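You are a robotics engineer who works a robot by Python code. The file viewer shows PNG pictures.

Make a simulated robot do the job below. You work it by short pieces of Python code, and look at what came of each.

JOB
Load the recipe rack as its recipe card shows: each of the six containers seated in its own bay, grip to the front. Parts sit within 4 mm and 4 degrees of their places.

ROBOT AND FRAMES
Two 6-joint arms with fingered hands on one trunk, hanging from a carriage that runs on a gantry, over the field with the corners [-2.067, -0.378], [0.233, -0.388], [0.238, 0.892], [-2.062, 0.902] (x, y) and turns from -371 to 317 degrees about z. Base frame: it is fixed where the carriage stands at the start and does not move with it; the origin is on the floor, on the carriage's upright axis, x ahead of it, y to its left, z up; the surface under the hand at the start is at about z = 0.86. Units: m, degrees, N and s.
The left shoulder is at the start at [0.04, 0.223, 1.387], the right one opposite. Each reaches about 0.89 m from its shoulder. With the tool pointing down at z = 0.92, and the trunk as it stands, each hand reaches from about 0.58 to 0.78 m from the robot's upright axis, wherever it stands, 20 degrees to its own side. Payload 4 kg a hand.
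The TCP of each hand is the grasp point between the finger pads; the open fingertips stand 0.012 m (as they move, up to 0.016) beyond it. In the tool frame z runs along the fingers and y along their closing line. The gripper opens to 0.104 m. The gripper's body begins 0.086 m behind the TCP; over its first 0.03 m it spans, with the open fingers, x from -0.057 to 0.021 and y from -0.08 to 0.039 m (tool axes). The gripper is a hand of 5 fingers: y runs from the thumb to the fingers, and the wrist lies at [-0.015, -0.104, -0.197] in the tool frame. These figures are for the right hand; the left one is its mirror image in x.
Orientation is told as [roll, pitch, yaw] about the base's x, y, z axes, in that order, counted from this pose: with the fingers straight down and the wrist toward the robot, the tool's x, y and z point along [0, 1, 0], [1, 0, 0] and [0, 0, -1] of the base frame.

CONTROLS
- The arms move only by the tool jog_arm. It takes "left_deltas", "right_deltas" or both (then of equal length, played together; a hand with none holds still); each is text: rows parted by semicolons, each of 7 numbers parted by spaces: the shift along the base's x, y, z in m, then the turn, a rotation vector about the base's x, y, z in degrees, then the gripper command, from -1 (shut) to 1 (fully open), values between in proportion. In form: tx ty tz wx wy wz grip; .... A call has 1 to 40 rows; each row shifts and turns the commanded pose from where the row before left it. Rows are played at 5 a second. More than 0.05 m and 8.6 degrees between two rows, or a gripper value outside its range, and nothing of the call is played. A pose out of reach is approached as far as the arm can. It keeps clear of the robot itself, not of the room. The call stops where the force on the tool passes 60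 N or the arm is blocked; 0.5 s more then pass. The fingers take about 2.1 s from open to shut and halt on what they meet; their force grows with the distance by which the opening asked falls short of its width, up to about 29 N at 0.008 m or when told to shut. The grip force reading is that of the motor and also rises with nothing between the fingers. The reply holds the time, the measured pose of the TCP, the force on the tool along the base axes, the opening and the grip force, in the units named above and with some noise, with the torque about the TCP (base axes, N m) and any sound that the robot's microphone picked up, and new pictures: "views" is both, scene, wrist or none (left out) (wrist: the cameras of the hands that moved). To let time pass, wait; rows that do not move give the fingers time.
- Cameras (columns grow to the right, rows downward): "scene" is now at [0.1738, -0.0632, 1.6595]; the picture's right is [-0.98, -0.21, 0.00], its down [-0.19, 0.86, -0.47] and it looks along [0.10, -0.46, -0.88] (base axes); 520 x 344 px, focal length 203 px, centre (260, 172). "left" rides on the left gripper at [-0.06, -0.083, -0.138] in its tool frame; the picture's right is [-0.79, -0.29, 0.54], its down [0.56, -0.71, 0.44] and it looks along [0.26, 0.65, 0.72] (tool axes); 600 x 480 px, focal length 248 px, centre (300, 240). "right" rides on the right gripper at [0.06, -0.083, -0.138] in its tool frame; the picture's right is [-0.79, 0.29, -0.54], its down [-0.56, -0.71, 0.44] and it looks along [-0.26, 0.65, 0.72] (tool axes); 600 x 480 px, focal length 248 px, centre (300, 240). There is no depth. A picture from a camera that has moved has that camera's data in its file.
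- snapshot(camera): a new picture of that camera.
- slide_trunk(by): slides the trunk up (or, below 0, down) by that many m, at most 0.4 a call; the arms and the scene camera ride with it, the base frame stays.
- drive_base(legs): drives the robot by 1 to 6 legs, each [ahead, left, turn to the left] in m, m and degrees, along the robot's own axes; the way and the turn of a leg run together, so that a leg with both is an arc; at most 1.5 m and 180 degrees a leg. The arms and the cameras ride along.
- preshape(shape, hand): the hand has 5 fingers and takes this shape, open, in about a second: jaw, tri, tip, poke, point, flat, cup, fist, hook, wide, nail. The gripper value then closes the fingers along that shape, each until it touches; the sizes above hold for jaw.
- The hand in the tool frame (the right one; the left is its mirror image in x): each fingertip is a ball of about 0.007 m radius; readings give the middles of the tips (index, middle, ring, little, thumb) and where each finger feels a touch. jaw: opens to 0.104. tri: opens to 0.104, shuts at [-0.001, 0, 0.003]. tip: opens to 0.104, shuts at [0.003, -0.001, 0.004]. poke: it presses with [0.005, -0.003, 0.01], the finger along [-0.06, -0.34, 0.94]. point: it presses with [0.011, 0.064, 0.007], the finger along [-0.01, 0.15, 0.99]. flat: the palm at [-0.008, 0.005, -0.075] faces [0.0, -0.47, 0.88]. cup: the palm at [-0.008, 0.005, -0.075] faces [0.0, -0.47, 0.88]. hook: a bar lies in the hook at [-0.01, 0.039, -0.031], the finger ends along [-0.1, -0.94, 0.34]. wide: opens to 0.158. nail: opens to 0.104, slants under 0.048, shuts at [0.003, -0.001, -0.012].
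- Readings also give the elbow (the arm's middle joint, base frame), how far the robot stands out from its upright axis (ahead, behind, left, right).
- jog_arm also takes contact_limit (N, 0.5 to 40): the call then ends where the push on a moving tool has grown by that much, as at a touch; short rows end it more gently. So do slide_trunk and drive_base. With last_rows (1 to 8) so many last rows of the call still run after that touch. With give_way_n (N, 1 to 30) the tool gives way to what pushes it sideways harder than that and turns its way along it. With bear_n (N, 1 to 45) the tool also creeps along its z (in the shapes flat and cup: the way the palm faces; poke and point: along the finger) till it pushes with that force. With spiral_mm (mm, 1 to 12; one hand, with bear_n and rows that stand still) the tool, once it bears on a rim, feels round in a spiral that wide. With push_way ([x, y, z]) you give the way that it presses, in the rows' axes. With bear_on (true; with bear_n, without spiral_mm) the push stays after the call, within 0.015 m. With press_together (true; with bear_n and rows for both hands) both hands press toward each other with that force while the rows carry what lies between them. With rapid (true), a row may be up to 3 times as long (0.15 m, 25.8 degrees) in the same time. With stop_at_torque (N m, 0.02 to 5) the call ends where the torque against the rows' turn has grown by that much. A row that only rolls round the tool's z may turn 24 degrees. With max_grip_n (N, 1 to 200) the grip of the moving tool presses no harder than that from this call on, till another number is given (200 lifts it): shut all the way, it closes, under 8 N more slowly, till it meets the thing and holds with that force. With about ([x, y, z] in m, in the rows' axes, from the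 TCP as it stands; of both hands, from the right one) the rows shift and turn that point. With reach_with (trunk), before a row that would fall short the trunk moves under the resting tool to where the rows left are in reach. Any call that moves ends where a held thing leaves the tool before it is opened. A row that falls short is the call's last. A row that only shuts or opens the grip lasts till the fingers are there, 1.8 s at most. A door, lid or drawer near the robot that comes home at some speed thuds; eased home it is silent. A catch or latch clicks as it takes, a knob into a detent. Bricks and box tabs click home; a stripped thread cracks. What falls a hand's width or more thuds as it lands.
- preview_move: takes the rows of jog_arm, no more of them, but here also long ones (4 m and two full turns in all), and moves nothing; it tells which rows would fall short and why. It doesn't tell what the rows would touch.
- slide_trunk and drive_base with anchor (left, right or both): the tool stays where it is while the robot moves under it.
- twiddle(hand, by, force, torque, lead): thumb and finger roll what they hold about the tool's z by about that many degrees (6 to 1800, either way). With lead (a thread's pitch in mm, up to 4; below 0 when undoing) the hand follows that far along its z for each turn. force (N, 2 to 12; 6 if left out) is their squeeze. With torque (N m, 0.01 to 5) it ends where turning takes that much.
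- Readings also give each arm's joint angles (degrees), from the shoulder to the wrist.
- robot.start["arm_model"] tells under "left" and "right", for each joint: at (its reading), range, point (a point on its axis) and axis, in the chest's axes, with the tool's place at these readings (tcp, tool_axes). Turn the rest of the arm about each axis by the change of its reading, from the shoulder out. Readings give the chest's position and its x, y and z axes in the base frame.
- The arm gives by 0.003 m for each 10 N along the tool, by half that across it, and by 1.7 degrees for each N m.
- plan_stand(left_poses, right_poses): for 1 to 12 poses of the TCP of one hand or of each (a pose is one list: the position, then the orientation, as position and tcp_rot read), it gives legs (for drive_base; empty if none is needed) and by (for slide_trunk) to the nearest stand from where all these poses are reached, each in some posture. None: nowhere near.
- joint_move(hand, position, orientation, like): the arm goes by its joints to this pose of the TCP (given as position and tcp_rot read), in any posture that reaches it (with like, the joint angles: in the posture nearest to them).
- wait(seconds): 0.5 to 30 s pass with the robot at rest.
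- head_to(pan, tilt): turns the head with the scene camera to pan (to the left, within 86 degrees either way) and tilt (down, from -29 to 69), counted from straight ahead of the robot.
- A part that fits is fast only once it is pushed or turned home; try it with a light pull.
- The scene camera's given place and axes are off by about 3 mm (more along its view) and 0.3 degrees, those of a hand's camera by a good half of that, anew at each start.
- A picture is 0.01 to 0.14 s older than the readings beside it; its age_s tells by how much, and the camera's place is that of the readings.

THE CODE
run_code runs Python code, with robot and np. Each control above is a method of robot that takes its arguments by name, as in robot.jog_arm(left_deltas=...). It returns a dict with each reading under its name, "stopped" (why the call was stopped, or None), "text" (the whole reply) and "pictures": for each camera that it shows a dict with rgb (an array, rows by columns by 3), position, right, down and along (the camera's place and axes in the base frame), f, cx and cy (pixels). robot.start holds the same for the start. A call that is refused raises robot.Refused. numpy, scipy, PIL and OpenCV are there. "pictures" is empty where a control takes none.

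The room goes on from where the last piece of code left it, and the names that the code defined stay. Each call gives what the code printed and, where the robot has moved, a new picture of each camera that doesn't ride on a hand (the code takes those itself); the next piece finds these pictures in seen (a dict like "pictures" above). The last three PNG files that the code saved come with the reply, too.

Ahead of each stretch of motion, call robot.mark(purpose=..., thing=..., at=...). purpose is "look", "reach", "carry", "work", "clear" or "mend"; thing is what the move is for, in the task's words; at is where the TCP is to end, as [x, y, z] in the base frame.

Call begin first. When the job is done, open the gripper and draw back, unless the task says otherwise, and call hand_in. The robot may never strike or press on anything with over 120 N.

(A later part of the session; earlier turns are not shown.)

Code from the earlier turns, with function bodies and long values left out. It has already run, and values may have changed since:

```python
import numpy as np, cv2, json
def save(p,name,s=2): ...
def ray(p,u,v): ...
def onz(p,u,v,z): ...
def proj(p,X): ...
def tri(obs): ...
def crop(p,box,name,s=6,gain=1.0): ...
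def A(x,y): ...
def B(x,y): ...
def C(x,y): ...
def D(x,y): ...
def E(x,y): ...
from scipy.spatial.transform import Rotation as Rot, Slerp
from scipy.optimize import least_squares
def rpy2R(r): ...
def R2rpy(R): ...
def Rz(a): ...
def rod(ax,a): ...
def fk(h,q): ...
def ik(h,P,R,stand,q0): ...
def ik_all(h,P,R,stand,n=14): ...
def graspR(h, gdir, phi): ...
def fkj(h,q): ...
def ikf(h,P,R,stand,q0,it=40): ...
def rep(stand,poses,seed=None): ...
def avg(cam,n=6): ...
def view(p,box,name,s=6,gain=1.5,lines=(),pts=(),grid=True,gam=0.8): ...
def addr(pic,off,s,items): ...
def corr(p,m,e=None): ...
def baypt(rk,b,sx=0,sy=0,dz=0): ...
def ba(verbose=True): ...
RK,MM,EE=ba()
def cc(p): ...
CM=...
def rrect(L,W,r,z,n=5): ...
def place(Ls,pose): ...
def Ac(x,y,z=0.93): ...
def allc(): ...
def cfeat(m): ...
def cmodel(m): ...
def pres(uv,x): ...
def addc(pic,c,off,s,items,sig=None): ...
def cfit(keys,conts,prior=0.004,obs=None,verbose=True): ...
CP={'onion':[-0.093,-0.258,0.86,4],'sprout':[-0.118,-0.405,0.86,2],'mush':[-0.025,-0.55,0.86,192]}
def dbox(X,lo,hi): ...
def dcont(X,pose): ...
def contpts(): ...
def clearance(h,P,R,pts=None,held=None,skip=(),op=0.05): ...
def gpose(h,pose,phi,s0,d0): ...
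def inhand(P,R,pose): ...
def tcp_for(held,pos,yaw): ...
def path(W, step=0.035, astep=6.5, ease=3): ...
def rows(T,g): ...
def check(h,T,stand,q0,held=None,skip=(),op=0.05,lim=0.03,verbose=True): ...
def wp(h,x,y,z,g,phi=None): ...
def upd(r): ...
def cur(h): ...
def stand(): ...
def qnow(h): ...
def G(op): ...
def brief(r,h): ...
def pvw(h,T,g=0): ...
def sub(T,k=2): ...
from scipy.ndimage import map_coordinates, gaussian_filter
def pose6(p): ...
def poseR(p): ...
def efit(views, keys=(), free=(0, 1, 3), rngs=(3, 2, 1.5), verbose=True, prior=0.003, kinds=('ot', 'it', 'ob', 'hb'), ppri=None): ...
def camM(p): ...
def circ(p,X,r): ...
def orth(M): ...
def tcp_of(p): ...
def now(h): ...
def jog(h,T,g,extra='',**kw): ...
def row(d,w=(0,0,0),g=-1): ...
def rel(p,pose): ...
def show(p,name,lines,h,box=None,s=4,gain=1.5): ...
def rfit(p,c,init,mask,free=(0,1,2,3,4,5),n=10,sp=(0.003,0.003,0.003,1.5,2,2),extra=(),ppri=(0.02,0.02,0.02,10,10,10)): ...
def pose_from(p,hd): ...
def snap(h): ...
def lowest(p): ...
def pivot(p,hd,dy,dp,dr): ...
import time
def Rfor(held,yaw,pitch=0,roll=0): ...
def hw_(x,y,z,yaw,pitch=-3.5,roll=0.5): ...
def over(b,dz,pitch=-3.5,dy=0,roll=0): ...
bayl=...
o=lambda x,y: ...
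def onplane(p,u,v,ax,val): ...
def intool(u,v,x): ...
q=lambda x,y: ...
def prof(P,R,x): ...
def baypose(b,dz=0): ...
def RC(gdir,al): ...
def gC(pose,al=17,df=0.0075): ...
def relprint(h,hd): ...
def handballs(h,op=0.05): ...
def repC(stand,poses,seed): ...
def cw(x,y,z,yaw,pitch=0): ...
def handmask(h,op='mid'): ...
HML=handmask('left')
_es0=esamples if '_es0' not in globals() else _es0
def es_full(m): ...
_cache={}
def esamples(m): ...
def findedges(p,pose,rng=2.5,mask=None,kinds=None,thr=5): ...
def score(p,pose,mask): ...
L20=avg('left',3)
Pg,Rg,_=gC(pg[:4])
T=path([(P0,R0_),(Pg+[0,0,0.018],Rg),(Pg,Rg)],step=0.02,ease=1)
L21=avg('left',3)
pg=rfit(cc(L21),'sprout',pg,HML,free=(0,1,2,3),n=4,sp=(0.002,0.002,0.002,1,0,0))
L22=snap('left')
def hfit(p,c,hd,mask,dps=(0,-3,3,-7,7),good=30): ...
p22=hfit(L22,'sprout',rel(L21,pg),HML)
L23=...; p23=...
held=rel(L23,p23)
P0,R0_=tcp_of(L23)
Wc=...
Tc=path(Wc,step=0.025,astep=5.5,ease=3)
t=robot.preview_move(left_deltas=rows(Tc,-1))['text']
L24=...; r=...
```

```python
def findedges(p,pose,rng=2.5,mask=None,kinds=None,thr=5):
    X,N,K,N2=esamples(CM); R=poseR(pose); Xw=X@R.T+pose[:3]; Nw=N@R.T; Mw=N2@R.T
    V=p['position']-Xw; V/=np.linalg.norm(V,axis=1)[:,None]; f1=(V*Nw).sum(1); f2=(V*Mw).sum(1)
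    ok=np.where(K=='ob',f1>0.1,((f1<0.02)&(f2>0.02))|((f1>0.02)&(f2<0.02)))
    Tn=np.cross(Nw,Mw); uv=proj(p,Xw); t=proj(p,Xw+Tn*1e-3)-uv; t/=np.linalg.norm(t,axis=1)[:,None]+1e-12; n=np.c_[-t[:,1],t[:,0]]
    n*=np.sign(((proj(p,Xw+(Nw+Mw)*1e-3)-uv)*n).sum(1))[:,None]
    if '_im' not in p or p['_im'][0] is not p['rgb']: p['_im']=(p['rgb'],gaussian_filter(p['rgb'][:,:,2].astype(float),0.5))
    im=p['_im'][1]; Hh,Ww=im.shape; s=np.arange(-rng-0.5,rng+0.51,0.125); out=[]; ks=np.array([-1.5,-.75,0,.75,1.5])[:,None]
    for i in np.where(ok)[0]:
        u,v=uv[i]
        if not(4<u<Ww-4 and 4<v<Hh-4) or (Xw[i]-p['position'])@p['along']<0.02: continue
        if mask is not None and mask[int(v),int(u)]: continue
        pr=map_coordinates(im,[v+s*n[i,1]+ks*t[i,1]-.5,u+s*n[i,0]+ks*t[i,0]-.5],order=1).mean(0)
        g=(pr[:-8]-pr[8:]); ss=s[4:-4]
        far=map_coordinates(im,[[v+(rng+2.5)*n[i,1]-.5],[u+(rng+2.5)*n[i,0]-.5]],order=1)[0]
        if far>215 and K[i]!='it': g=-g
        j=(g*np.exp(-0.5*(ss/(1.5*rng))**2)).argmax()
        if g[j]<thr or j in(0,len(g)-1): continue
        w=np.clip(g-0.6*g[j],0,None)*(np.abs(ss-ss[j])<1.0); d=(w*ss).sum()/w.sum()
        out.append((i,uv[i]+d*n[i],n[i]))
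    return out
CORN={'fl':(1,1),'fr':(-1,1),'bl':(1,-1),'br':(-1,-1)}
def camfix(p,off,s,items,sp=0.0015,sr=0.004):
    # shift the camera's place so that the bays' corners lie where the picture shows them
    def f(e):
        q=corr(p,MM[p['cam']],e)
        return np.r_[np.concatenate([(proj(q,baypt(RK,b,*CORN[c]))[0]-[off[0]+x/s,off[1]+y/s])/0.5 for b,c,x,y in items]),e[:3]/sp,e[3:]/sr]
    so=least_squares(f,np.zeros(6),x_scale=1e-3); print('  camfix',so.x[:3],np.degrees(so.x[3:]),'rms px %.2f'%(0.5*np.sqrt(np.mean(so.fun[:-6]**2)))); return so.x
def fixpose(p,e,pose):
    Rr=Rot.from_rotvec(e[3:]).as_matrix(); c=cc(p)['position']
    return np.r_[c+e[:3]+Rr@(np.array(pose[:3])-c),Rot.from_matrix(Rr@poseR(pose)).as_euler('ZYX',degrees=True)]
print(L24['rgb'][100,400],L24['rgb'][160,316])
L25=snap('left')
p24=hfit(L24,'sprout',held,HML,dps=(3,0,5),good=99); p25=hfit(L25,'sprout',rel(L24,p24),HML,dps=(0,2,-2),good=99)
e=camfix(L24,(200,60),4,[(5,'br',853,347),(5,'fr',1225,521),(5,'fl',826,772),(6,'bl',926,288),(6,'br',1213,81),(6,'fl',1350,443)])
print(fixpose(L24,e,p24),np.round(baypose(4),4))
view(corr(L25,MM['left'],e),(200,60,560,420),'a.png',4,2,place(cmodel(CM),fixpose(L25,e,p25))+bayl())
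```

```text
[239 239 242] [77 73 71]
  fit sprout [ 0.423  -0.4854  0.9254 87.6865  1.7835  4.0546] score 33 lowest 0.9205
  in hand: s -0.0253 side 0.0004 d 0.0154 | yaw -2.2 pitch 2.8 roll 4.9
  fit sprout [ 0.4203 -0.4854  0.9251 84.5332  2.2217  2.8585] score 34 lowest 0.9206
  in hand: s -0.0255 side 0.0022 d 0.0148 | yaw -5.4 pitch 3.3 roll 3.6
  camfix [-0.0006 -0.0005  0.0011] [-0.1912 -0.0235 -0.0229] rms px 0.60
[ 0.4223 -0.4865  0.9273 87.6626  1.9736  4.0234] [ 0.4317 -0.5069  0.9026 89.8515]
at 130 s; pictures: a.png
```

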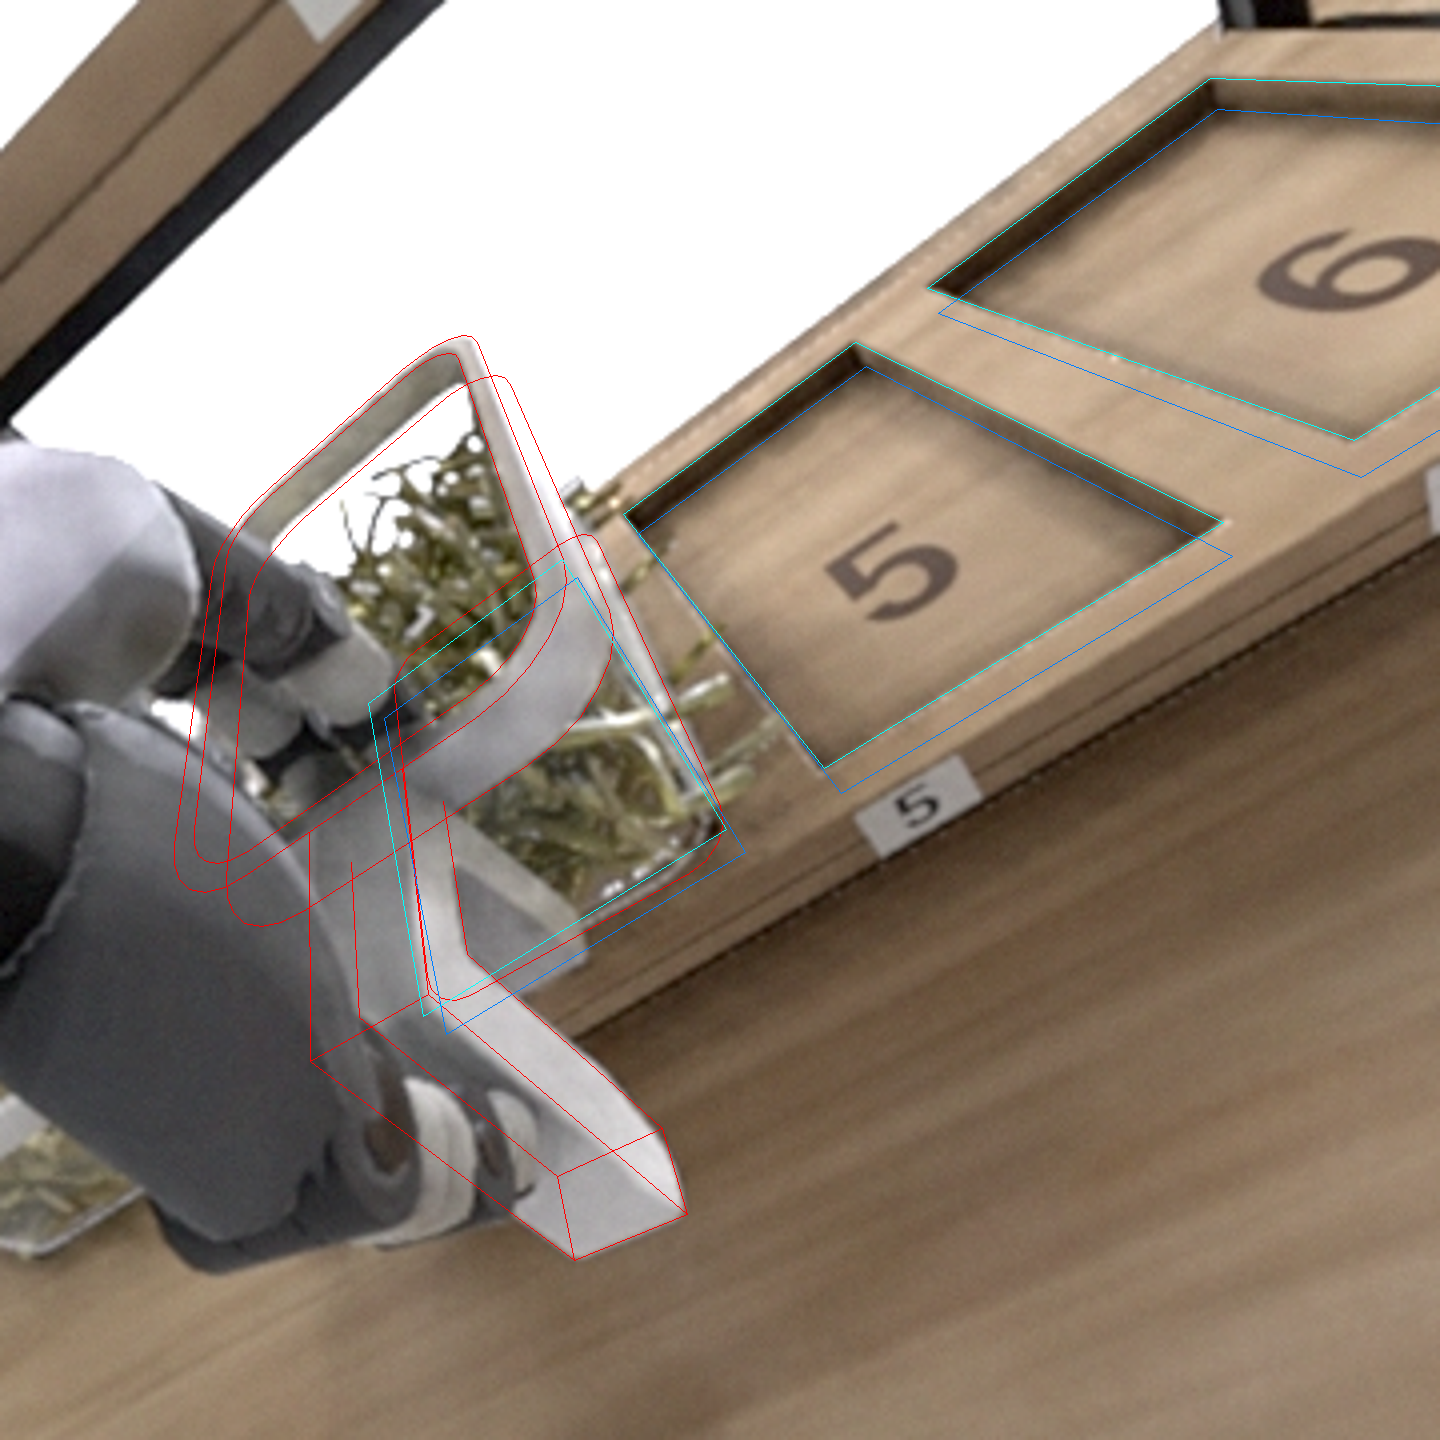

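```python
def qfit(p,c,hd,mask):
    keep=CP[c]; pc=cc(p); best=(-1,None)
    for dy in (0,-3,3):
        CP[c]=list(pivot(p,hd,dy,0,0))
        ps,_=efit([(pc,c,mask)],free=range(6),rngs=(6,3,1.5),verbose=False,ppri=(0.01,0.01,0.01,5,5,5)); sc=score(pc,ps[c],mask)
        if sc>best[0]: best=(sc,ps[c])
        if sc>27: break
    CP[c]=keep; print('  fit',np.round(best[1],4),'score %.0f'%best[0]); relprint(p['cam'],rel(p,best[1])); return best[1],best[0]
def toward(p,e,pose,b,dz,dy=0):
    # TCP pose, as this picture's readings tell it, that brings the container over the bay
    P,R=tcp_of(p); pf=fixpose(p,e,pose); bp=baypose(b,dz); dR=Rz(bp[3])@poseR(pf).T
    Pf=P+e[:3]
    return (P,R),(np.array(bp[:3])+[0,dy,0]+dR@(Pf-pf[:3])-e[:3],dR@R)
t0=time.time()
L26=snap('left'); p26,sc=qfit(L26,'sprout',rel(L25,p25),HML); print(time.time()-t0)
A_,B_=toward(L26,e,p26,4,0.0135)
print(B_[0]-A_[0],Rot.from_matrix(B_[1]@A_[1].T).as_rotvec(degrees=True))
if sc>24:
    T=path([A_,B_],step=0.01,astep=3,ease=1)
    r=jog('left',T,-1,contact_limit=6)
    L27=snap('left'); p27,sc=qfit(L27,'sprout',rel(L26,p26),HML)
    view(corr(L27,MM['left'],e),(200,60,560,420),'a.png',4,2,place(cmodel(CM),fixpose(L27,e,p27))+bayl())
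else: view(corr(L26,MM['left'],e),(200,60,560,420),'a.png',4,2,place(cmodel(CM),fixpose(L26,e,p26))+bayl())
```

```text
fit [ 0.4193 -0.4862  0.9289 84.71    3.5608  4.4054] score 32
  in hand: s -0.0264 side 0.0018 d 0.0149 | yaw -5.3 pitch 4.4 roll 5.2
19.992910623550415
[-0.0009 -0.0226 -0.0079] [ 3.5363 -4.538   5.3055]
stopped None | t 137.2 {'position': [0.4302, -0.405, 0.9727], 'tcp_rot': [5.6, -12.3, -86.3], 'contact_force': [-0.3, 0.3, -2.0], 'wrist_torque': [0.25, -0.01, -0.25], 'opening': 0.0461, 'grip_force': 23.9, 'shape': 'jaw', 'fingertips': [[-0.0089, 0.0319, 0.0044], [0.0095, 0.0351, 0.0042], [0.029, 0.0393, 0.0011], [0.0487, 0.0262, -0.0115], [0.0061, -0.0336, 0.0029]], 'touch': [[-0.0081, 0.0277, 0.0035], [0.0112, 0.0308, 0.0047], [0.0303, 0.0348, -0.0005], None, [0.0053, -0.0305, 0.0042]], 'joint angles': [17.3, 36.0, 0.0, 76.8, 31.8, -46.8, -3.9], "joints allow a turn about the tool's z of": [60.0, -130.0]}
["left joints allow a turn about the tool's z of: [60.0, -130.0]"]
  at [ 0.4298 -0.4059  0.973 ] [  5.5979 -12.5156 -86.4122] off [-0.001  -0.0015 -0.001 ] [ 0.3135  0.1341 -0.3066]
  fit [ 0.4264 -0.5066  0.9112 87.6044 -0.6647  1.9558] score 35
  in hand: s -0.0264 side 0.0028 d 0.0139 | yaw -7.3 pitch 4.4 roll 6.8
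at 139 s; pictures: scene, a.png
```

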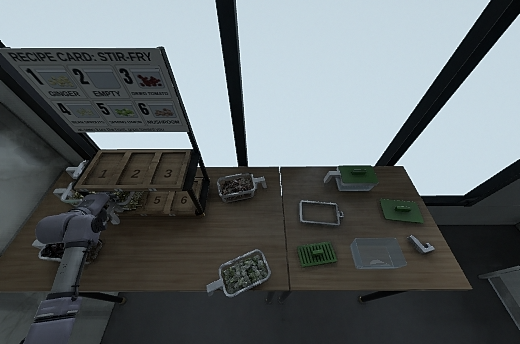

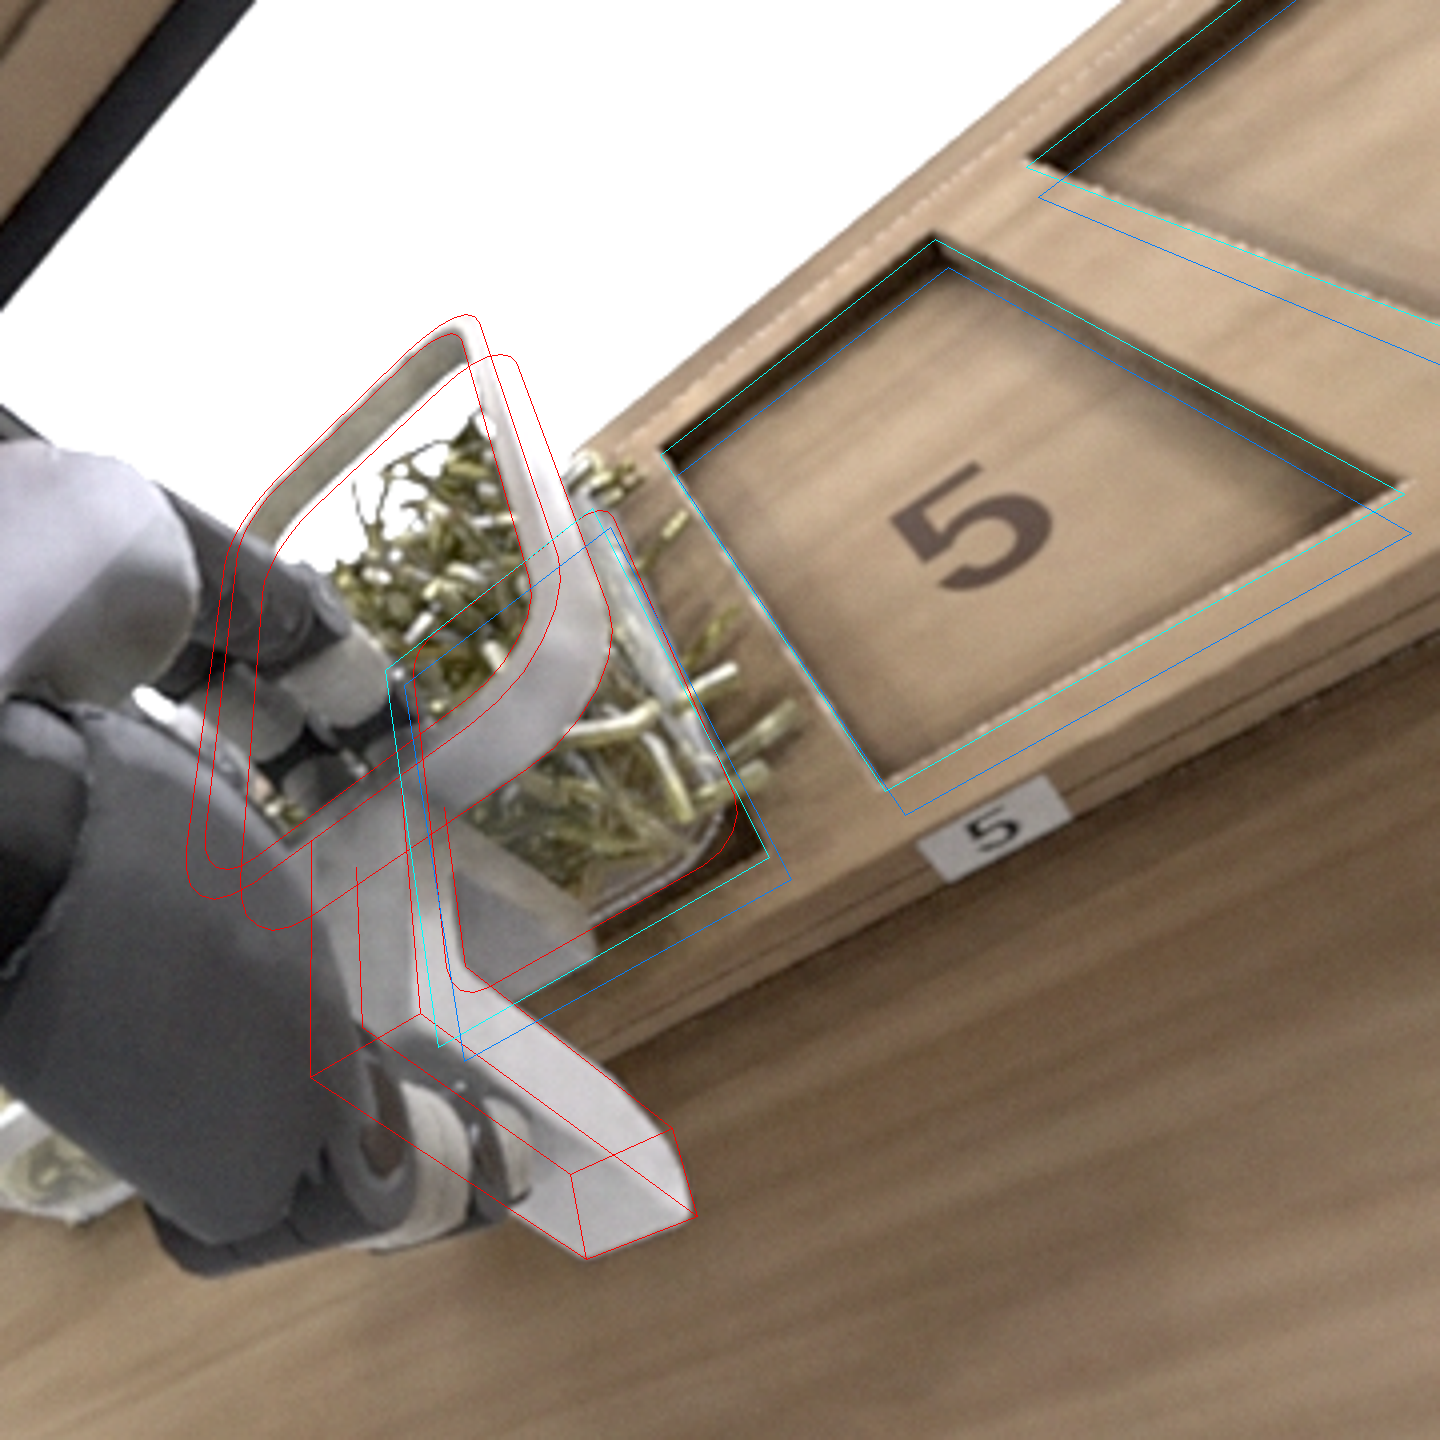

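```python
e=camfix(L27,(200,60),4,[(5,'bl',662,452),(5,'br',933,233),(5,'fr',1408,484),(5,'fl',884,788),(6,'bl',1026,158)])
print(fixpose(L27,e,p27))
L28=snap('left'); p28,sc=qfit(L28,'sprout',rel(L27,p27),HML); print(fixpose(L28,e,p28))
A_,B_=toward(L28,e,p28,4,0.0105); _,C_=toward(L28,e,p28,4,-0.001)
print(B_[0]-A_[0],Rot.from_matrix(B_[1]@A_[1].T).as_rotvec(degrees=True))
if sc>24:
    T=[A_,((A_[0]+B_[0])/2,Slerp([0,1],Rot.from_matrix([A_[1],B_[1]]))(0.5).as_matrix()),B_,B_]+[(B_[0]+(C_[0]-B_[0])*k,B_[1]) for k in (0.35,0.7,1)]
    r=jog('left',T,-1,contact_limit=6)
    L29=snap('left'); p29,sc=qfit(L29,'sprout',rel(L28,p28),HML)
    view(cc(L29),(200,60,560,420),'a.png',4,2,place(cmodel(CM),p29)+bayl())
```

```text
camfix [-0.0005 -0.0008 -0.0005] [-0.1394 -0.2001 -0.0624] rms px 0.38
[ 0.4263 -0.508   0.9115 87.5442 -0.5338  1.75  ]
  fit [ 0.4254 -0.5072  0.9127 87.3823 -0.0852  2.4226] score 36
  in hand: s -0.0265 side 0.0026 d 0.0142 | yaw -7.4 pitch 5.0 roll 7.3
[ 0.4253 -0.5086  0.913  87.32    0.0448  2.2163]
[-0.0004  0.0017  0.0001] [-0.0099 -2.217   2.5321]
stopped None | t 145.4 {'position': [0.4319, -0.4024, 0.9623], 'tcp_rot': [7.5, -13.1, -83.9], 'contact_force': [2.5, 0.1, 0.3], 'wrist_torque': [0.16, 0.05, -0.17], 'opening': 0.0457, 'grip_force': 24.0, 'shape': 'jaw', 'fingertips': [[-0.0089, 0.0319, 0.0044], [0.0095, 0.0351, 0.0042], [0.029, 0.0393, 0.0011], [0.0487, 0.0262, -0.0115], [0.0047, -0.0342, 0.0029]], 'touch': [[-0.0086, 0.0276, 0.0027], [0.0109, 0.0303, 0.0047], [0.0296, 0.0333, 0.0], None, [0.0047, -0.0286, 0.0041]], 'joint angles': [16.1, 34.0, 0.0, 76.6, 25.1, -44.8, 0.4], "joints allow a turn about the tool's z of": [70.0, -120.0]}
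["left joints allow a turn about the tool's z of: [70.0, -120.0]"]
  at [ 0.4301 -0.403   0.9619] [  7.4593 -13.1247 -83.9498] off [0.0006 0.0012 0.0004] [-0.4075  0.3629  0.3201]
  fit [ 0.4304 -0.5064  0.9034 90.2498  1.5679  2.962 ] score 37
  in hand: s -0.0263 side 0.0030 d 0.0131 | yaw -7.3 pitch 6.2 roll 9.7
at 147 s; pictures: scene, a.png
```

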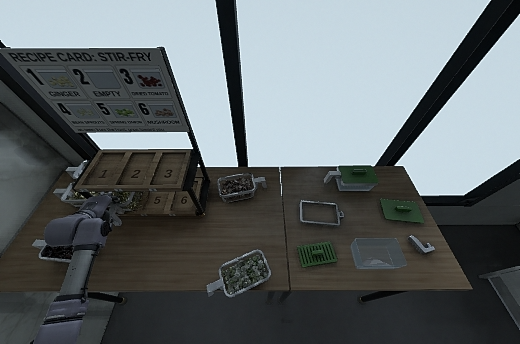

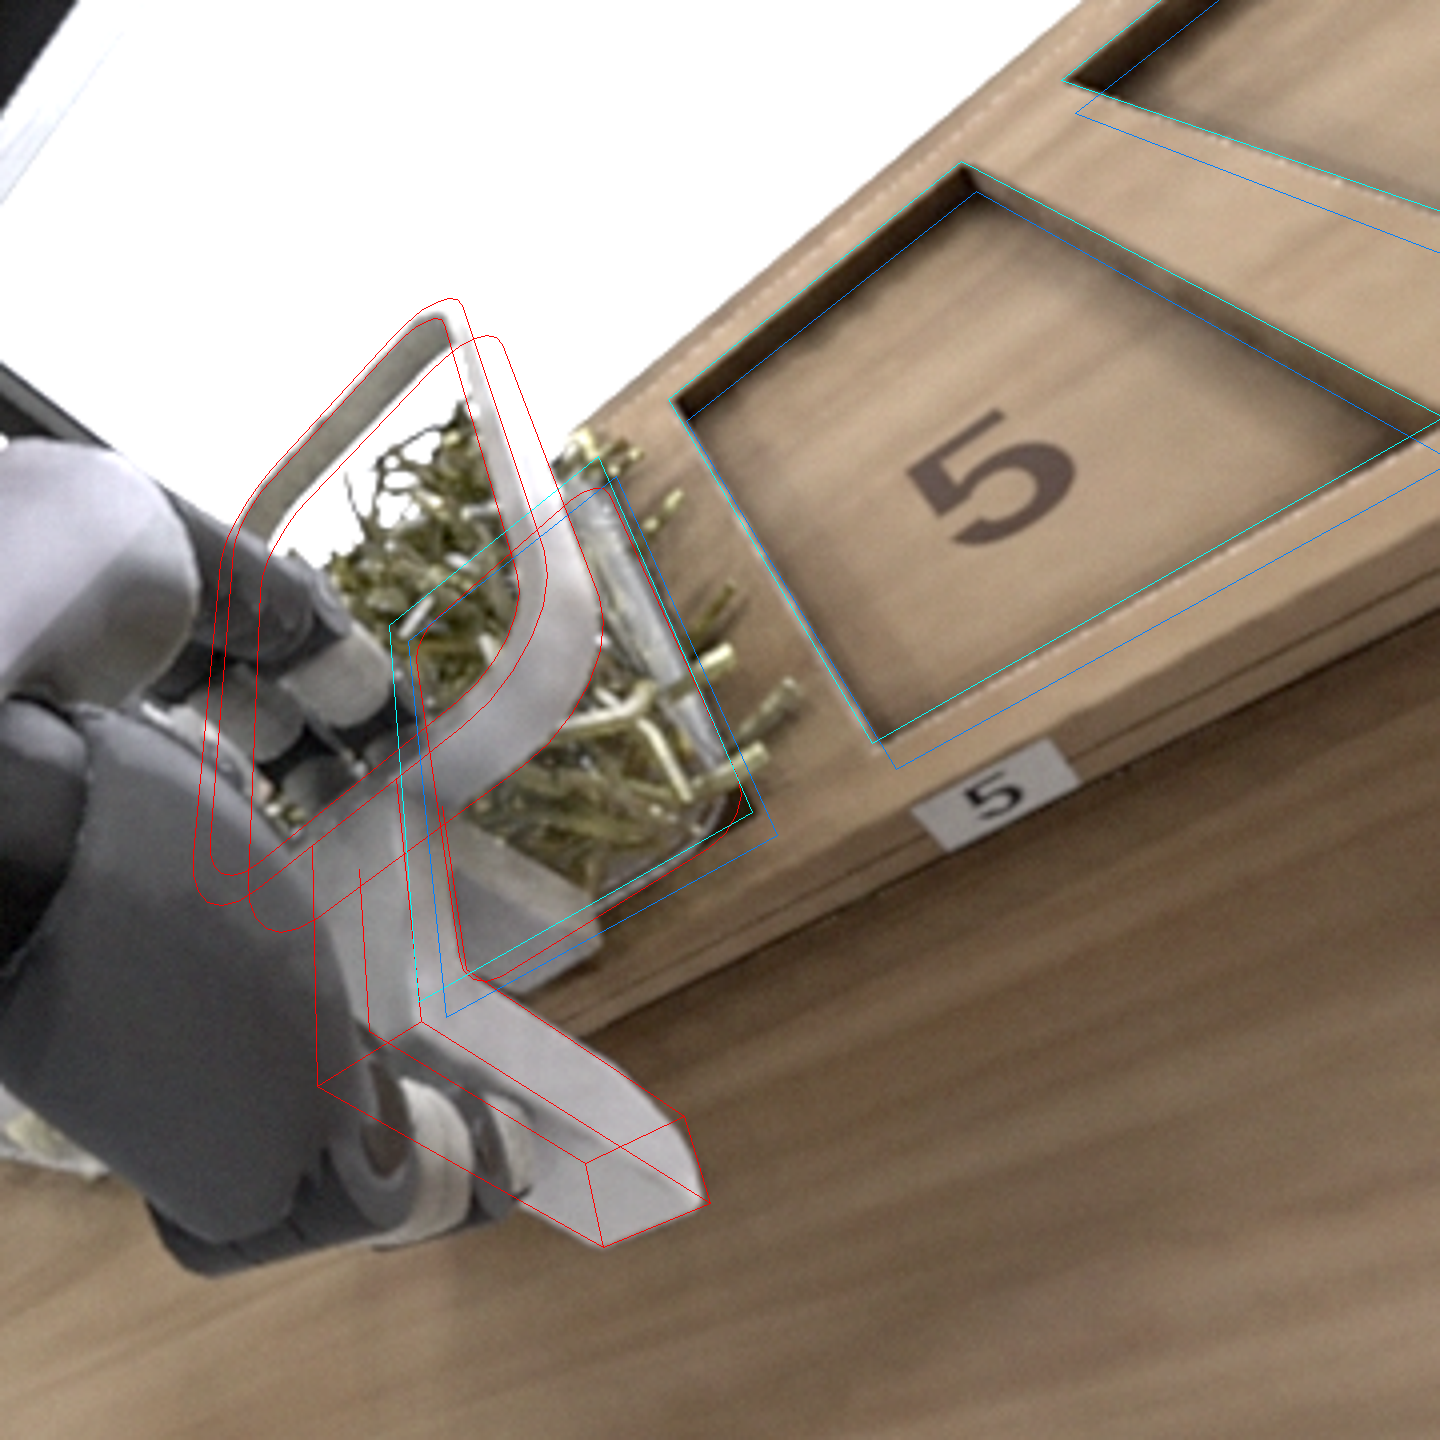

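```python
robot.mark(purpose="clear",thing="bean sprouts container",at=[0.43,-0.31,1.02])
r=upd(robot.jog_arm(left_deltas=row([0,0,0],g=G(0.082))+';'+row([0,0,0],g=G(0.082)))); brief(r,'left')
L30=snap('left'); CP['sprout']=baypose(4)
p30,sc=qfit(L30,'sprout',rel(L30,baypose(4)),HML)
view(cc(L30),(200,60,560,420),'a.png',4,2,place(cmodel(CM),p30)+bayl())
def bytip(pos,R,op): return (np.array(pos)-R@np.array([0,op/2+0.007,0.004]),R)
def withdraw(h,P0,R0_,b,op=0.082,al=26):
    bp=baypose(b); top=bp[2]+CM['H']; tip=P0+R0_@np.array([0,op/2+0.007,0.004]); yin=bp[1]+CM['L']/2-CM['rw']
    print('tip',tip,'inner wall y',yin,'top',top)
    return [(P0,R0_),bytip([bp[0],yin-0.0135,top+0.006],RC(90,al-3),op),bytip([bp[0],yin-0.004,top+0.016],RC(90,al),op),bytip([bp[0],yin+0.04,top+0.028],RC(90,al),op)]
P0,R0_=tcp_of(L30)
W=withdraw('left',P0,R0_,4); T=path(W,step=0.012,astep=4,ease=1)
Q=check('left',T,stand(),qnow('left'),skip=('sprout',),op=0.082,lim=0.025)
for P,R in T: print((handballs('left',0.082)[[0,6,12,18,24],:3]@R.T+P)[:,1:].round(4).tolist())
```

```text
stopped None | t 148.6 {'position': [0.4303, -0.4027, 0.9619], 'tcp_rot': [7.5, -13.0, -84.0], 'contact_force': [-1.1, 0.0, 0.1], 'mean force': [0.9, 0.13, 0.63], 'wrist_torque': [0.02, 0.01, -0.01], 'opening': 0.0837, 'grip_force': 0.1, 'shape': 'jaw', 'fingertips': [[-0.0094, 0.0486, 0.004], [0.0098, 0.0493, 0.0029], [0.0296, 0.0483, 0.0011], [0.0519, 0.0438, -0.0122], [-0.0001, -0.0509, 0.0038]], 'joint angles': [16.2, 33.9, 0.0, 76.5, 25.1, -44.8, 0.1], "joints allow a turn about the tool's z of": [70.0, -120.0]}
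["left joints allow a turn about the tool's z of: [70.0, -120.0]"]
  fit [ 0.429  -0.5072  0.9037 90.8401  1.4515  4.4207] score 21
  in hand: s -0.0249 side 0.0023 d 0.0141 | yaw -6.4 pitch 6.2 roll 11.4
tip [ 0.4351 -0.4499  0.9681] inner wall y -0.4320553322646048 top 0.9768438843632128
n 10 margin 54 err 0.0000 qmin [ -6.  34.   0.  77.  25. -45. -14.] qmax [ 16.  51.   0.  90.  54. -21.   3.] maxstep 8.0 
    {('hand', 'upboard'): (0.018, 0), ('hand', 'postL'): (0.012, 4)}
[[-0.4509, 0.9679], [-0.4487, 0.9694], [-0.4454, 0.9757], [-0.4398, 0.9919], [-0.3566, 0.9476]]
[[-0.4507, 0.9689], [-0.4488, 0.97], [-0.4458, 0.9759], [-0.4403, 0.9917], [-0.3568, 0.9469]]
[[-0.4499, 0.9715], [-0.4488, 0.9718], [-0.4464, 0.977], [-0.4411, 0.9918], [-0.3571, 0.9459]]
[[-0.4487, 0.9751], [-0.4483, 0.9748], [-0.4464, 0.9792], [-0.4413, 0.9931], [-0.3572, 0.9454]]
[[-0.4466, 0.9805], [-0.4469, 0.9796], [-0.4453, 0.9834], [-0.4401, 0.9966], [-0.3571, 0.9457]]
[[-0.441, 0.9892], [-0.4414, 0.9883], [-0.4397, 0.992], [-0.4338, 1.0046], [-0.354, 0.9487]]
[[-0.4308, 0.9961], [-0.4313, 0.9952], [-0.4295, 0.9988], [-0.4234, 1.0114], [-0.3446, 0.954]]
[[-0.4201, 1.0004], [-0.4205, 0.9995], [-0.4188, 1.0031], [-0.4126, 1.0157], [-0.3338, 0.9583]]
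[[-0.4089, 1.0035], [-0.4093, 1.0026], [-0.4076, 1.0062], [-0.4014, 1.0188], [-0.3226, 0.9614]]
[[-0.3974, 1.0053], [-0.3978, 1.0044], [-0.3961, 1.008], [-0.39, 1.0206], [-0.3111, 0.9632]]
[[-0.3916, 1.0057], [-0.3921, 1.0048], [-0.3903, 1.0084], [-0.3842, 1.021], [-0.3053, 0.9637]]
at 150 s; pictures: scene, a.png
```

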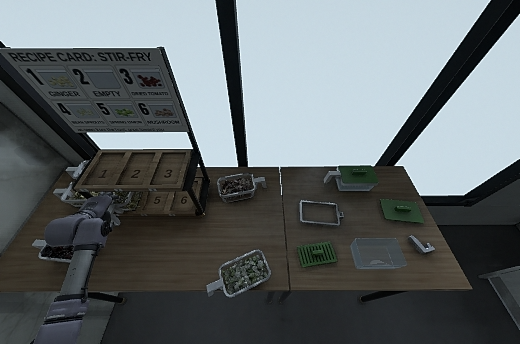

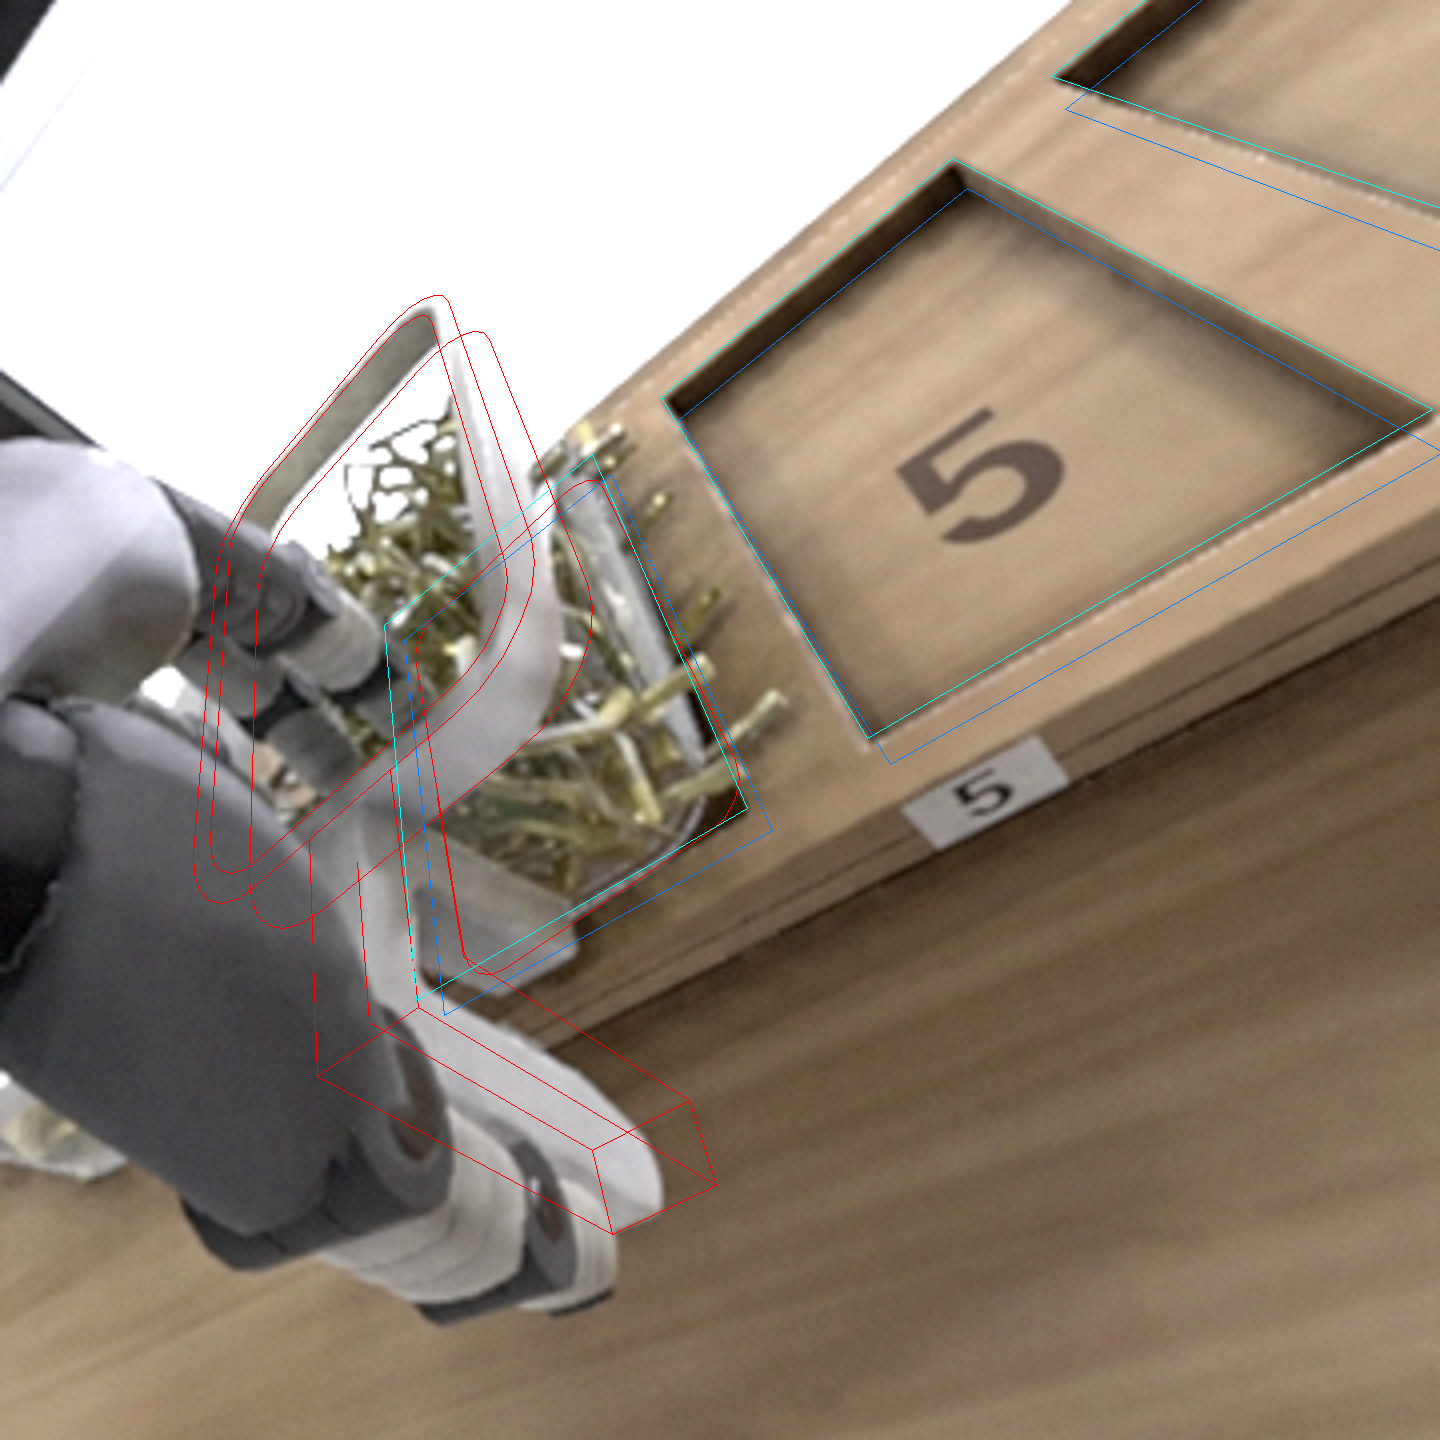

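```python
L31=snap('left')
p31=rfit(cc(L31),'sprout',[0.433,-0.507,0.9026,87],HML,free=(0,1,2,3),n=8,sp=(0.002,0.002,0.001,1.5,0,0)); rfit(cc(L31),'sprout',p31,HML,n=1)
view(cc(L31),(200,60,560,420),'a.png',4,2,place(cmodel(CM),p31)+bayl())
P0,R0_=tcp_of(L31)
Po,Ro,_=gC(CP['onion'])
W=withdraw('left',P0,R0_,4,al=24)
T1=path(W[:3]+[bytip([0.43,-0.412,1.0],RC(90,24),0.082)],step=0.012,astep=4,ease=1)
W2=[T1[-1],(np.array([0.385,-0.315,1.0]),RC(84,20)),(np.array([0.2,-0.23,1.0]),RC(52,17)),(Po+[0.015,0,0.058],Ro),(Po+[0,0,0.045],Ro)]
T2=path(W2,step=0.042,astep=7,ease=2)
T=T1+T2[1:]
Q=check('left',T,stand(),qnow('left'),skip=(),op=0.082,lim=0.025); pvw('left',T,G(0.082)); print(Q[::3].round())
```

```text
fit sprout [ 0.4329 -0.5051  0.9046 88.0208  0.      0.    ] score 26
  fit sprout [ 0.4305 -0.5065  0.9042 88.0196  1.3317  4.7357] score 31
tip [ 0.4352 -0.4499  0.9682] inner wall y -0.4320553322646048 top 0.9768438843632128
n 22 margin 10 err 0.0001 qmin [-26.  12.   0.  77.  25. -82. -50.] qmax [ 16.  63.   0. 134.  70. -23.  12.] maxstep 13.0 
    {('hand', 'upboard'): (0.018, 0), ('hand', 'postL'): (0.012, 4), ('hand', 'sprout'): (-0.015, 0), ('hand', 'onion'): (0.009, 22)}
  PV: every row is in reach
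[[ 16.  34.   0.  77.  25. -45.   0.]
 [ 14.  39.   0.  77.  44. -39. -10.]
 [  5.  45.   0.  83.  52. -30.  -9.]
 [ -3.  49.   0.  90.  50. -27.  -0.]
 [-22.  62.   0. 110.  46. -23.  12.]
 [-25.  60.   0. 123.  60. -31. -10.]
 [-21.  48.   0. 131.  70. -50. -32.]
 [-16.  17.   0. 133.  60. -80. -48.]]
at 157 s; pictures: scene, a.png
```

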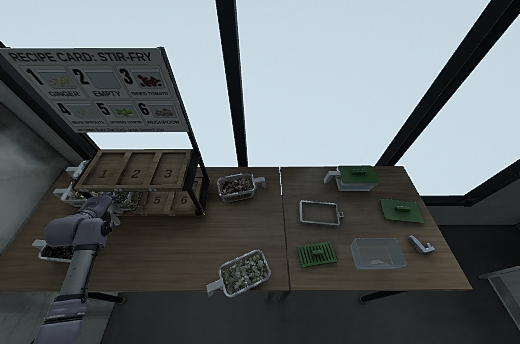

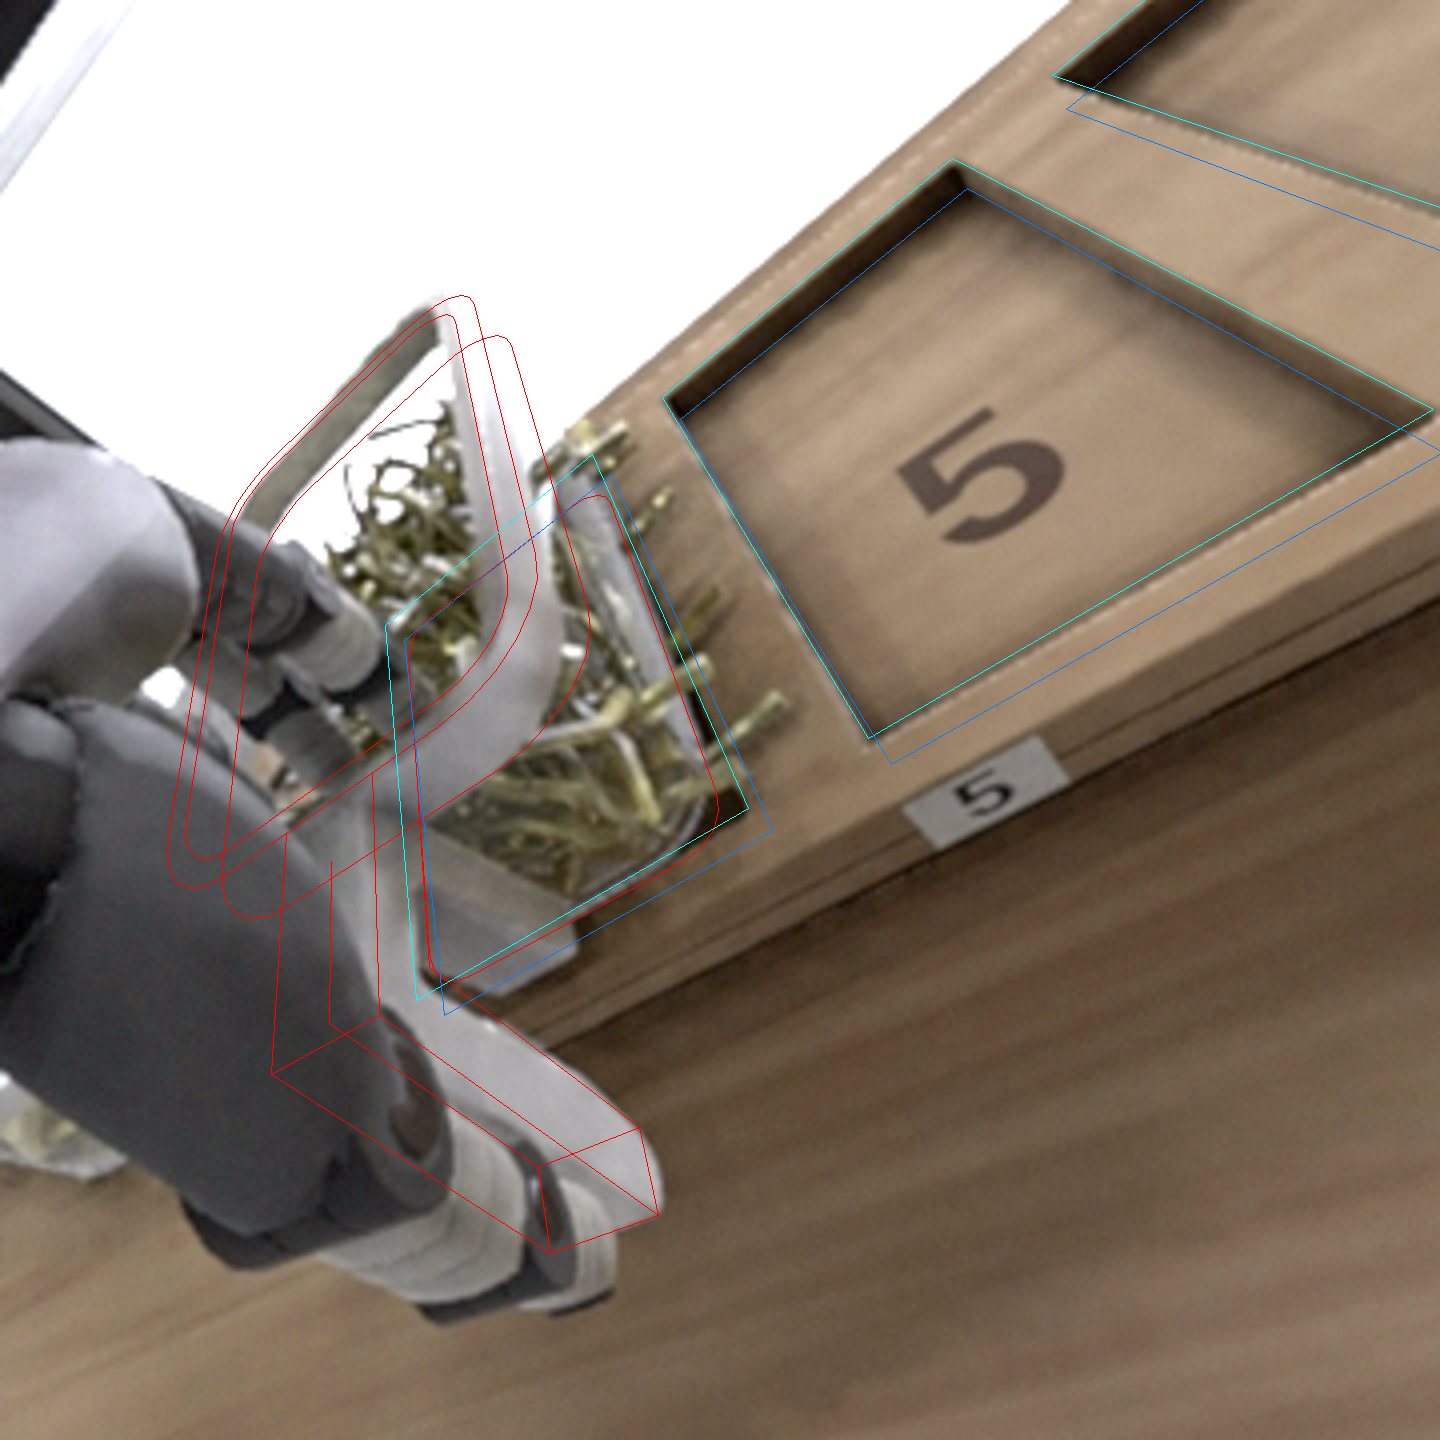

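```python
W=withdraw('left',P0,R0_,4,al=24)[:3]+[bytip([0.432,-0.375,1.02],RC(88,20),0.082)]
T1=path(W,step=0.015,astep=4,ease=2)
Q=check('left',T1,stand(),qnow('left'),skip=('sprout',),op=0.082,lim=0.025)
r=jog('left',T1,G(0.082))
L32=snap('left'); S10=snap('scene')
view(cc(L32),(200,60,560,420),'a.png',4,1.6,place(cmodel(CM),baypose(4))+bayl())
view(cc(L32),(270,120,450,340),'b.png',7,1.2,gam=0.7)
view(cc(S10),(80,175,170,245),'c.png',14,1.6,place(cmodel(CM),baypose(4)))
```

```text
tip [ 0.4352 -0.4499  0.9682] inner wall y -0.4320553322646048 top 0.9768438843632128
n 12 margin 49 err 0.0000 qmin [-10.  34.   0.  77.  25. -45. -13.] qmax [ 16.  59.   0.  95.  53. -25.   7.] maxstep 7.0 
    {('hand', 'upboard'): (0.018, 0), ('hand', 'postL'): (0.012, 5)}
stopped None | t 164.7 {'position': [0.434, -0.3285, 1.0055], 'tcp_rot': [0.1, -19.9, -92.1], 'contact_force': [-0.2, -0.6, -0.2], 'wrist_torque': [-0.01, 0.01, 0.01], 'opening': 0.0837, 'grip_force': 0.1, 'shape': 'jaw', 'fingertips': [[-0.0094, 0.0486, 0.004], [0.0098, 0.0493, 0.0029], [0.0296, 0.0483, 0.0011], [0.0519, 0.0438, -0.0122], [-0.0005, -0.0495, 0.003]], 'joint angles': [-9.8, 58.6, 0.0, 94.9, 52.4, -26.0, 6.4], "joints allow a turn about the tool's z of": [0.0, -160.0]}
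["left joints allow a turn about the tool's z of: [0.0, -160.0]"]
  at [ 0.4345 -0.3292  1.0074] [  0.2337 -19.8748 -92.1299] off [ 0.0008 -0.0007  0.0001] [ 0.1172 -0.224  -0.0503]
at 167 s; pictures: scene, a.png, b.png, c.png
```

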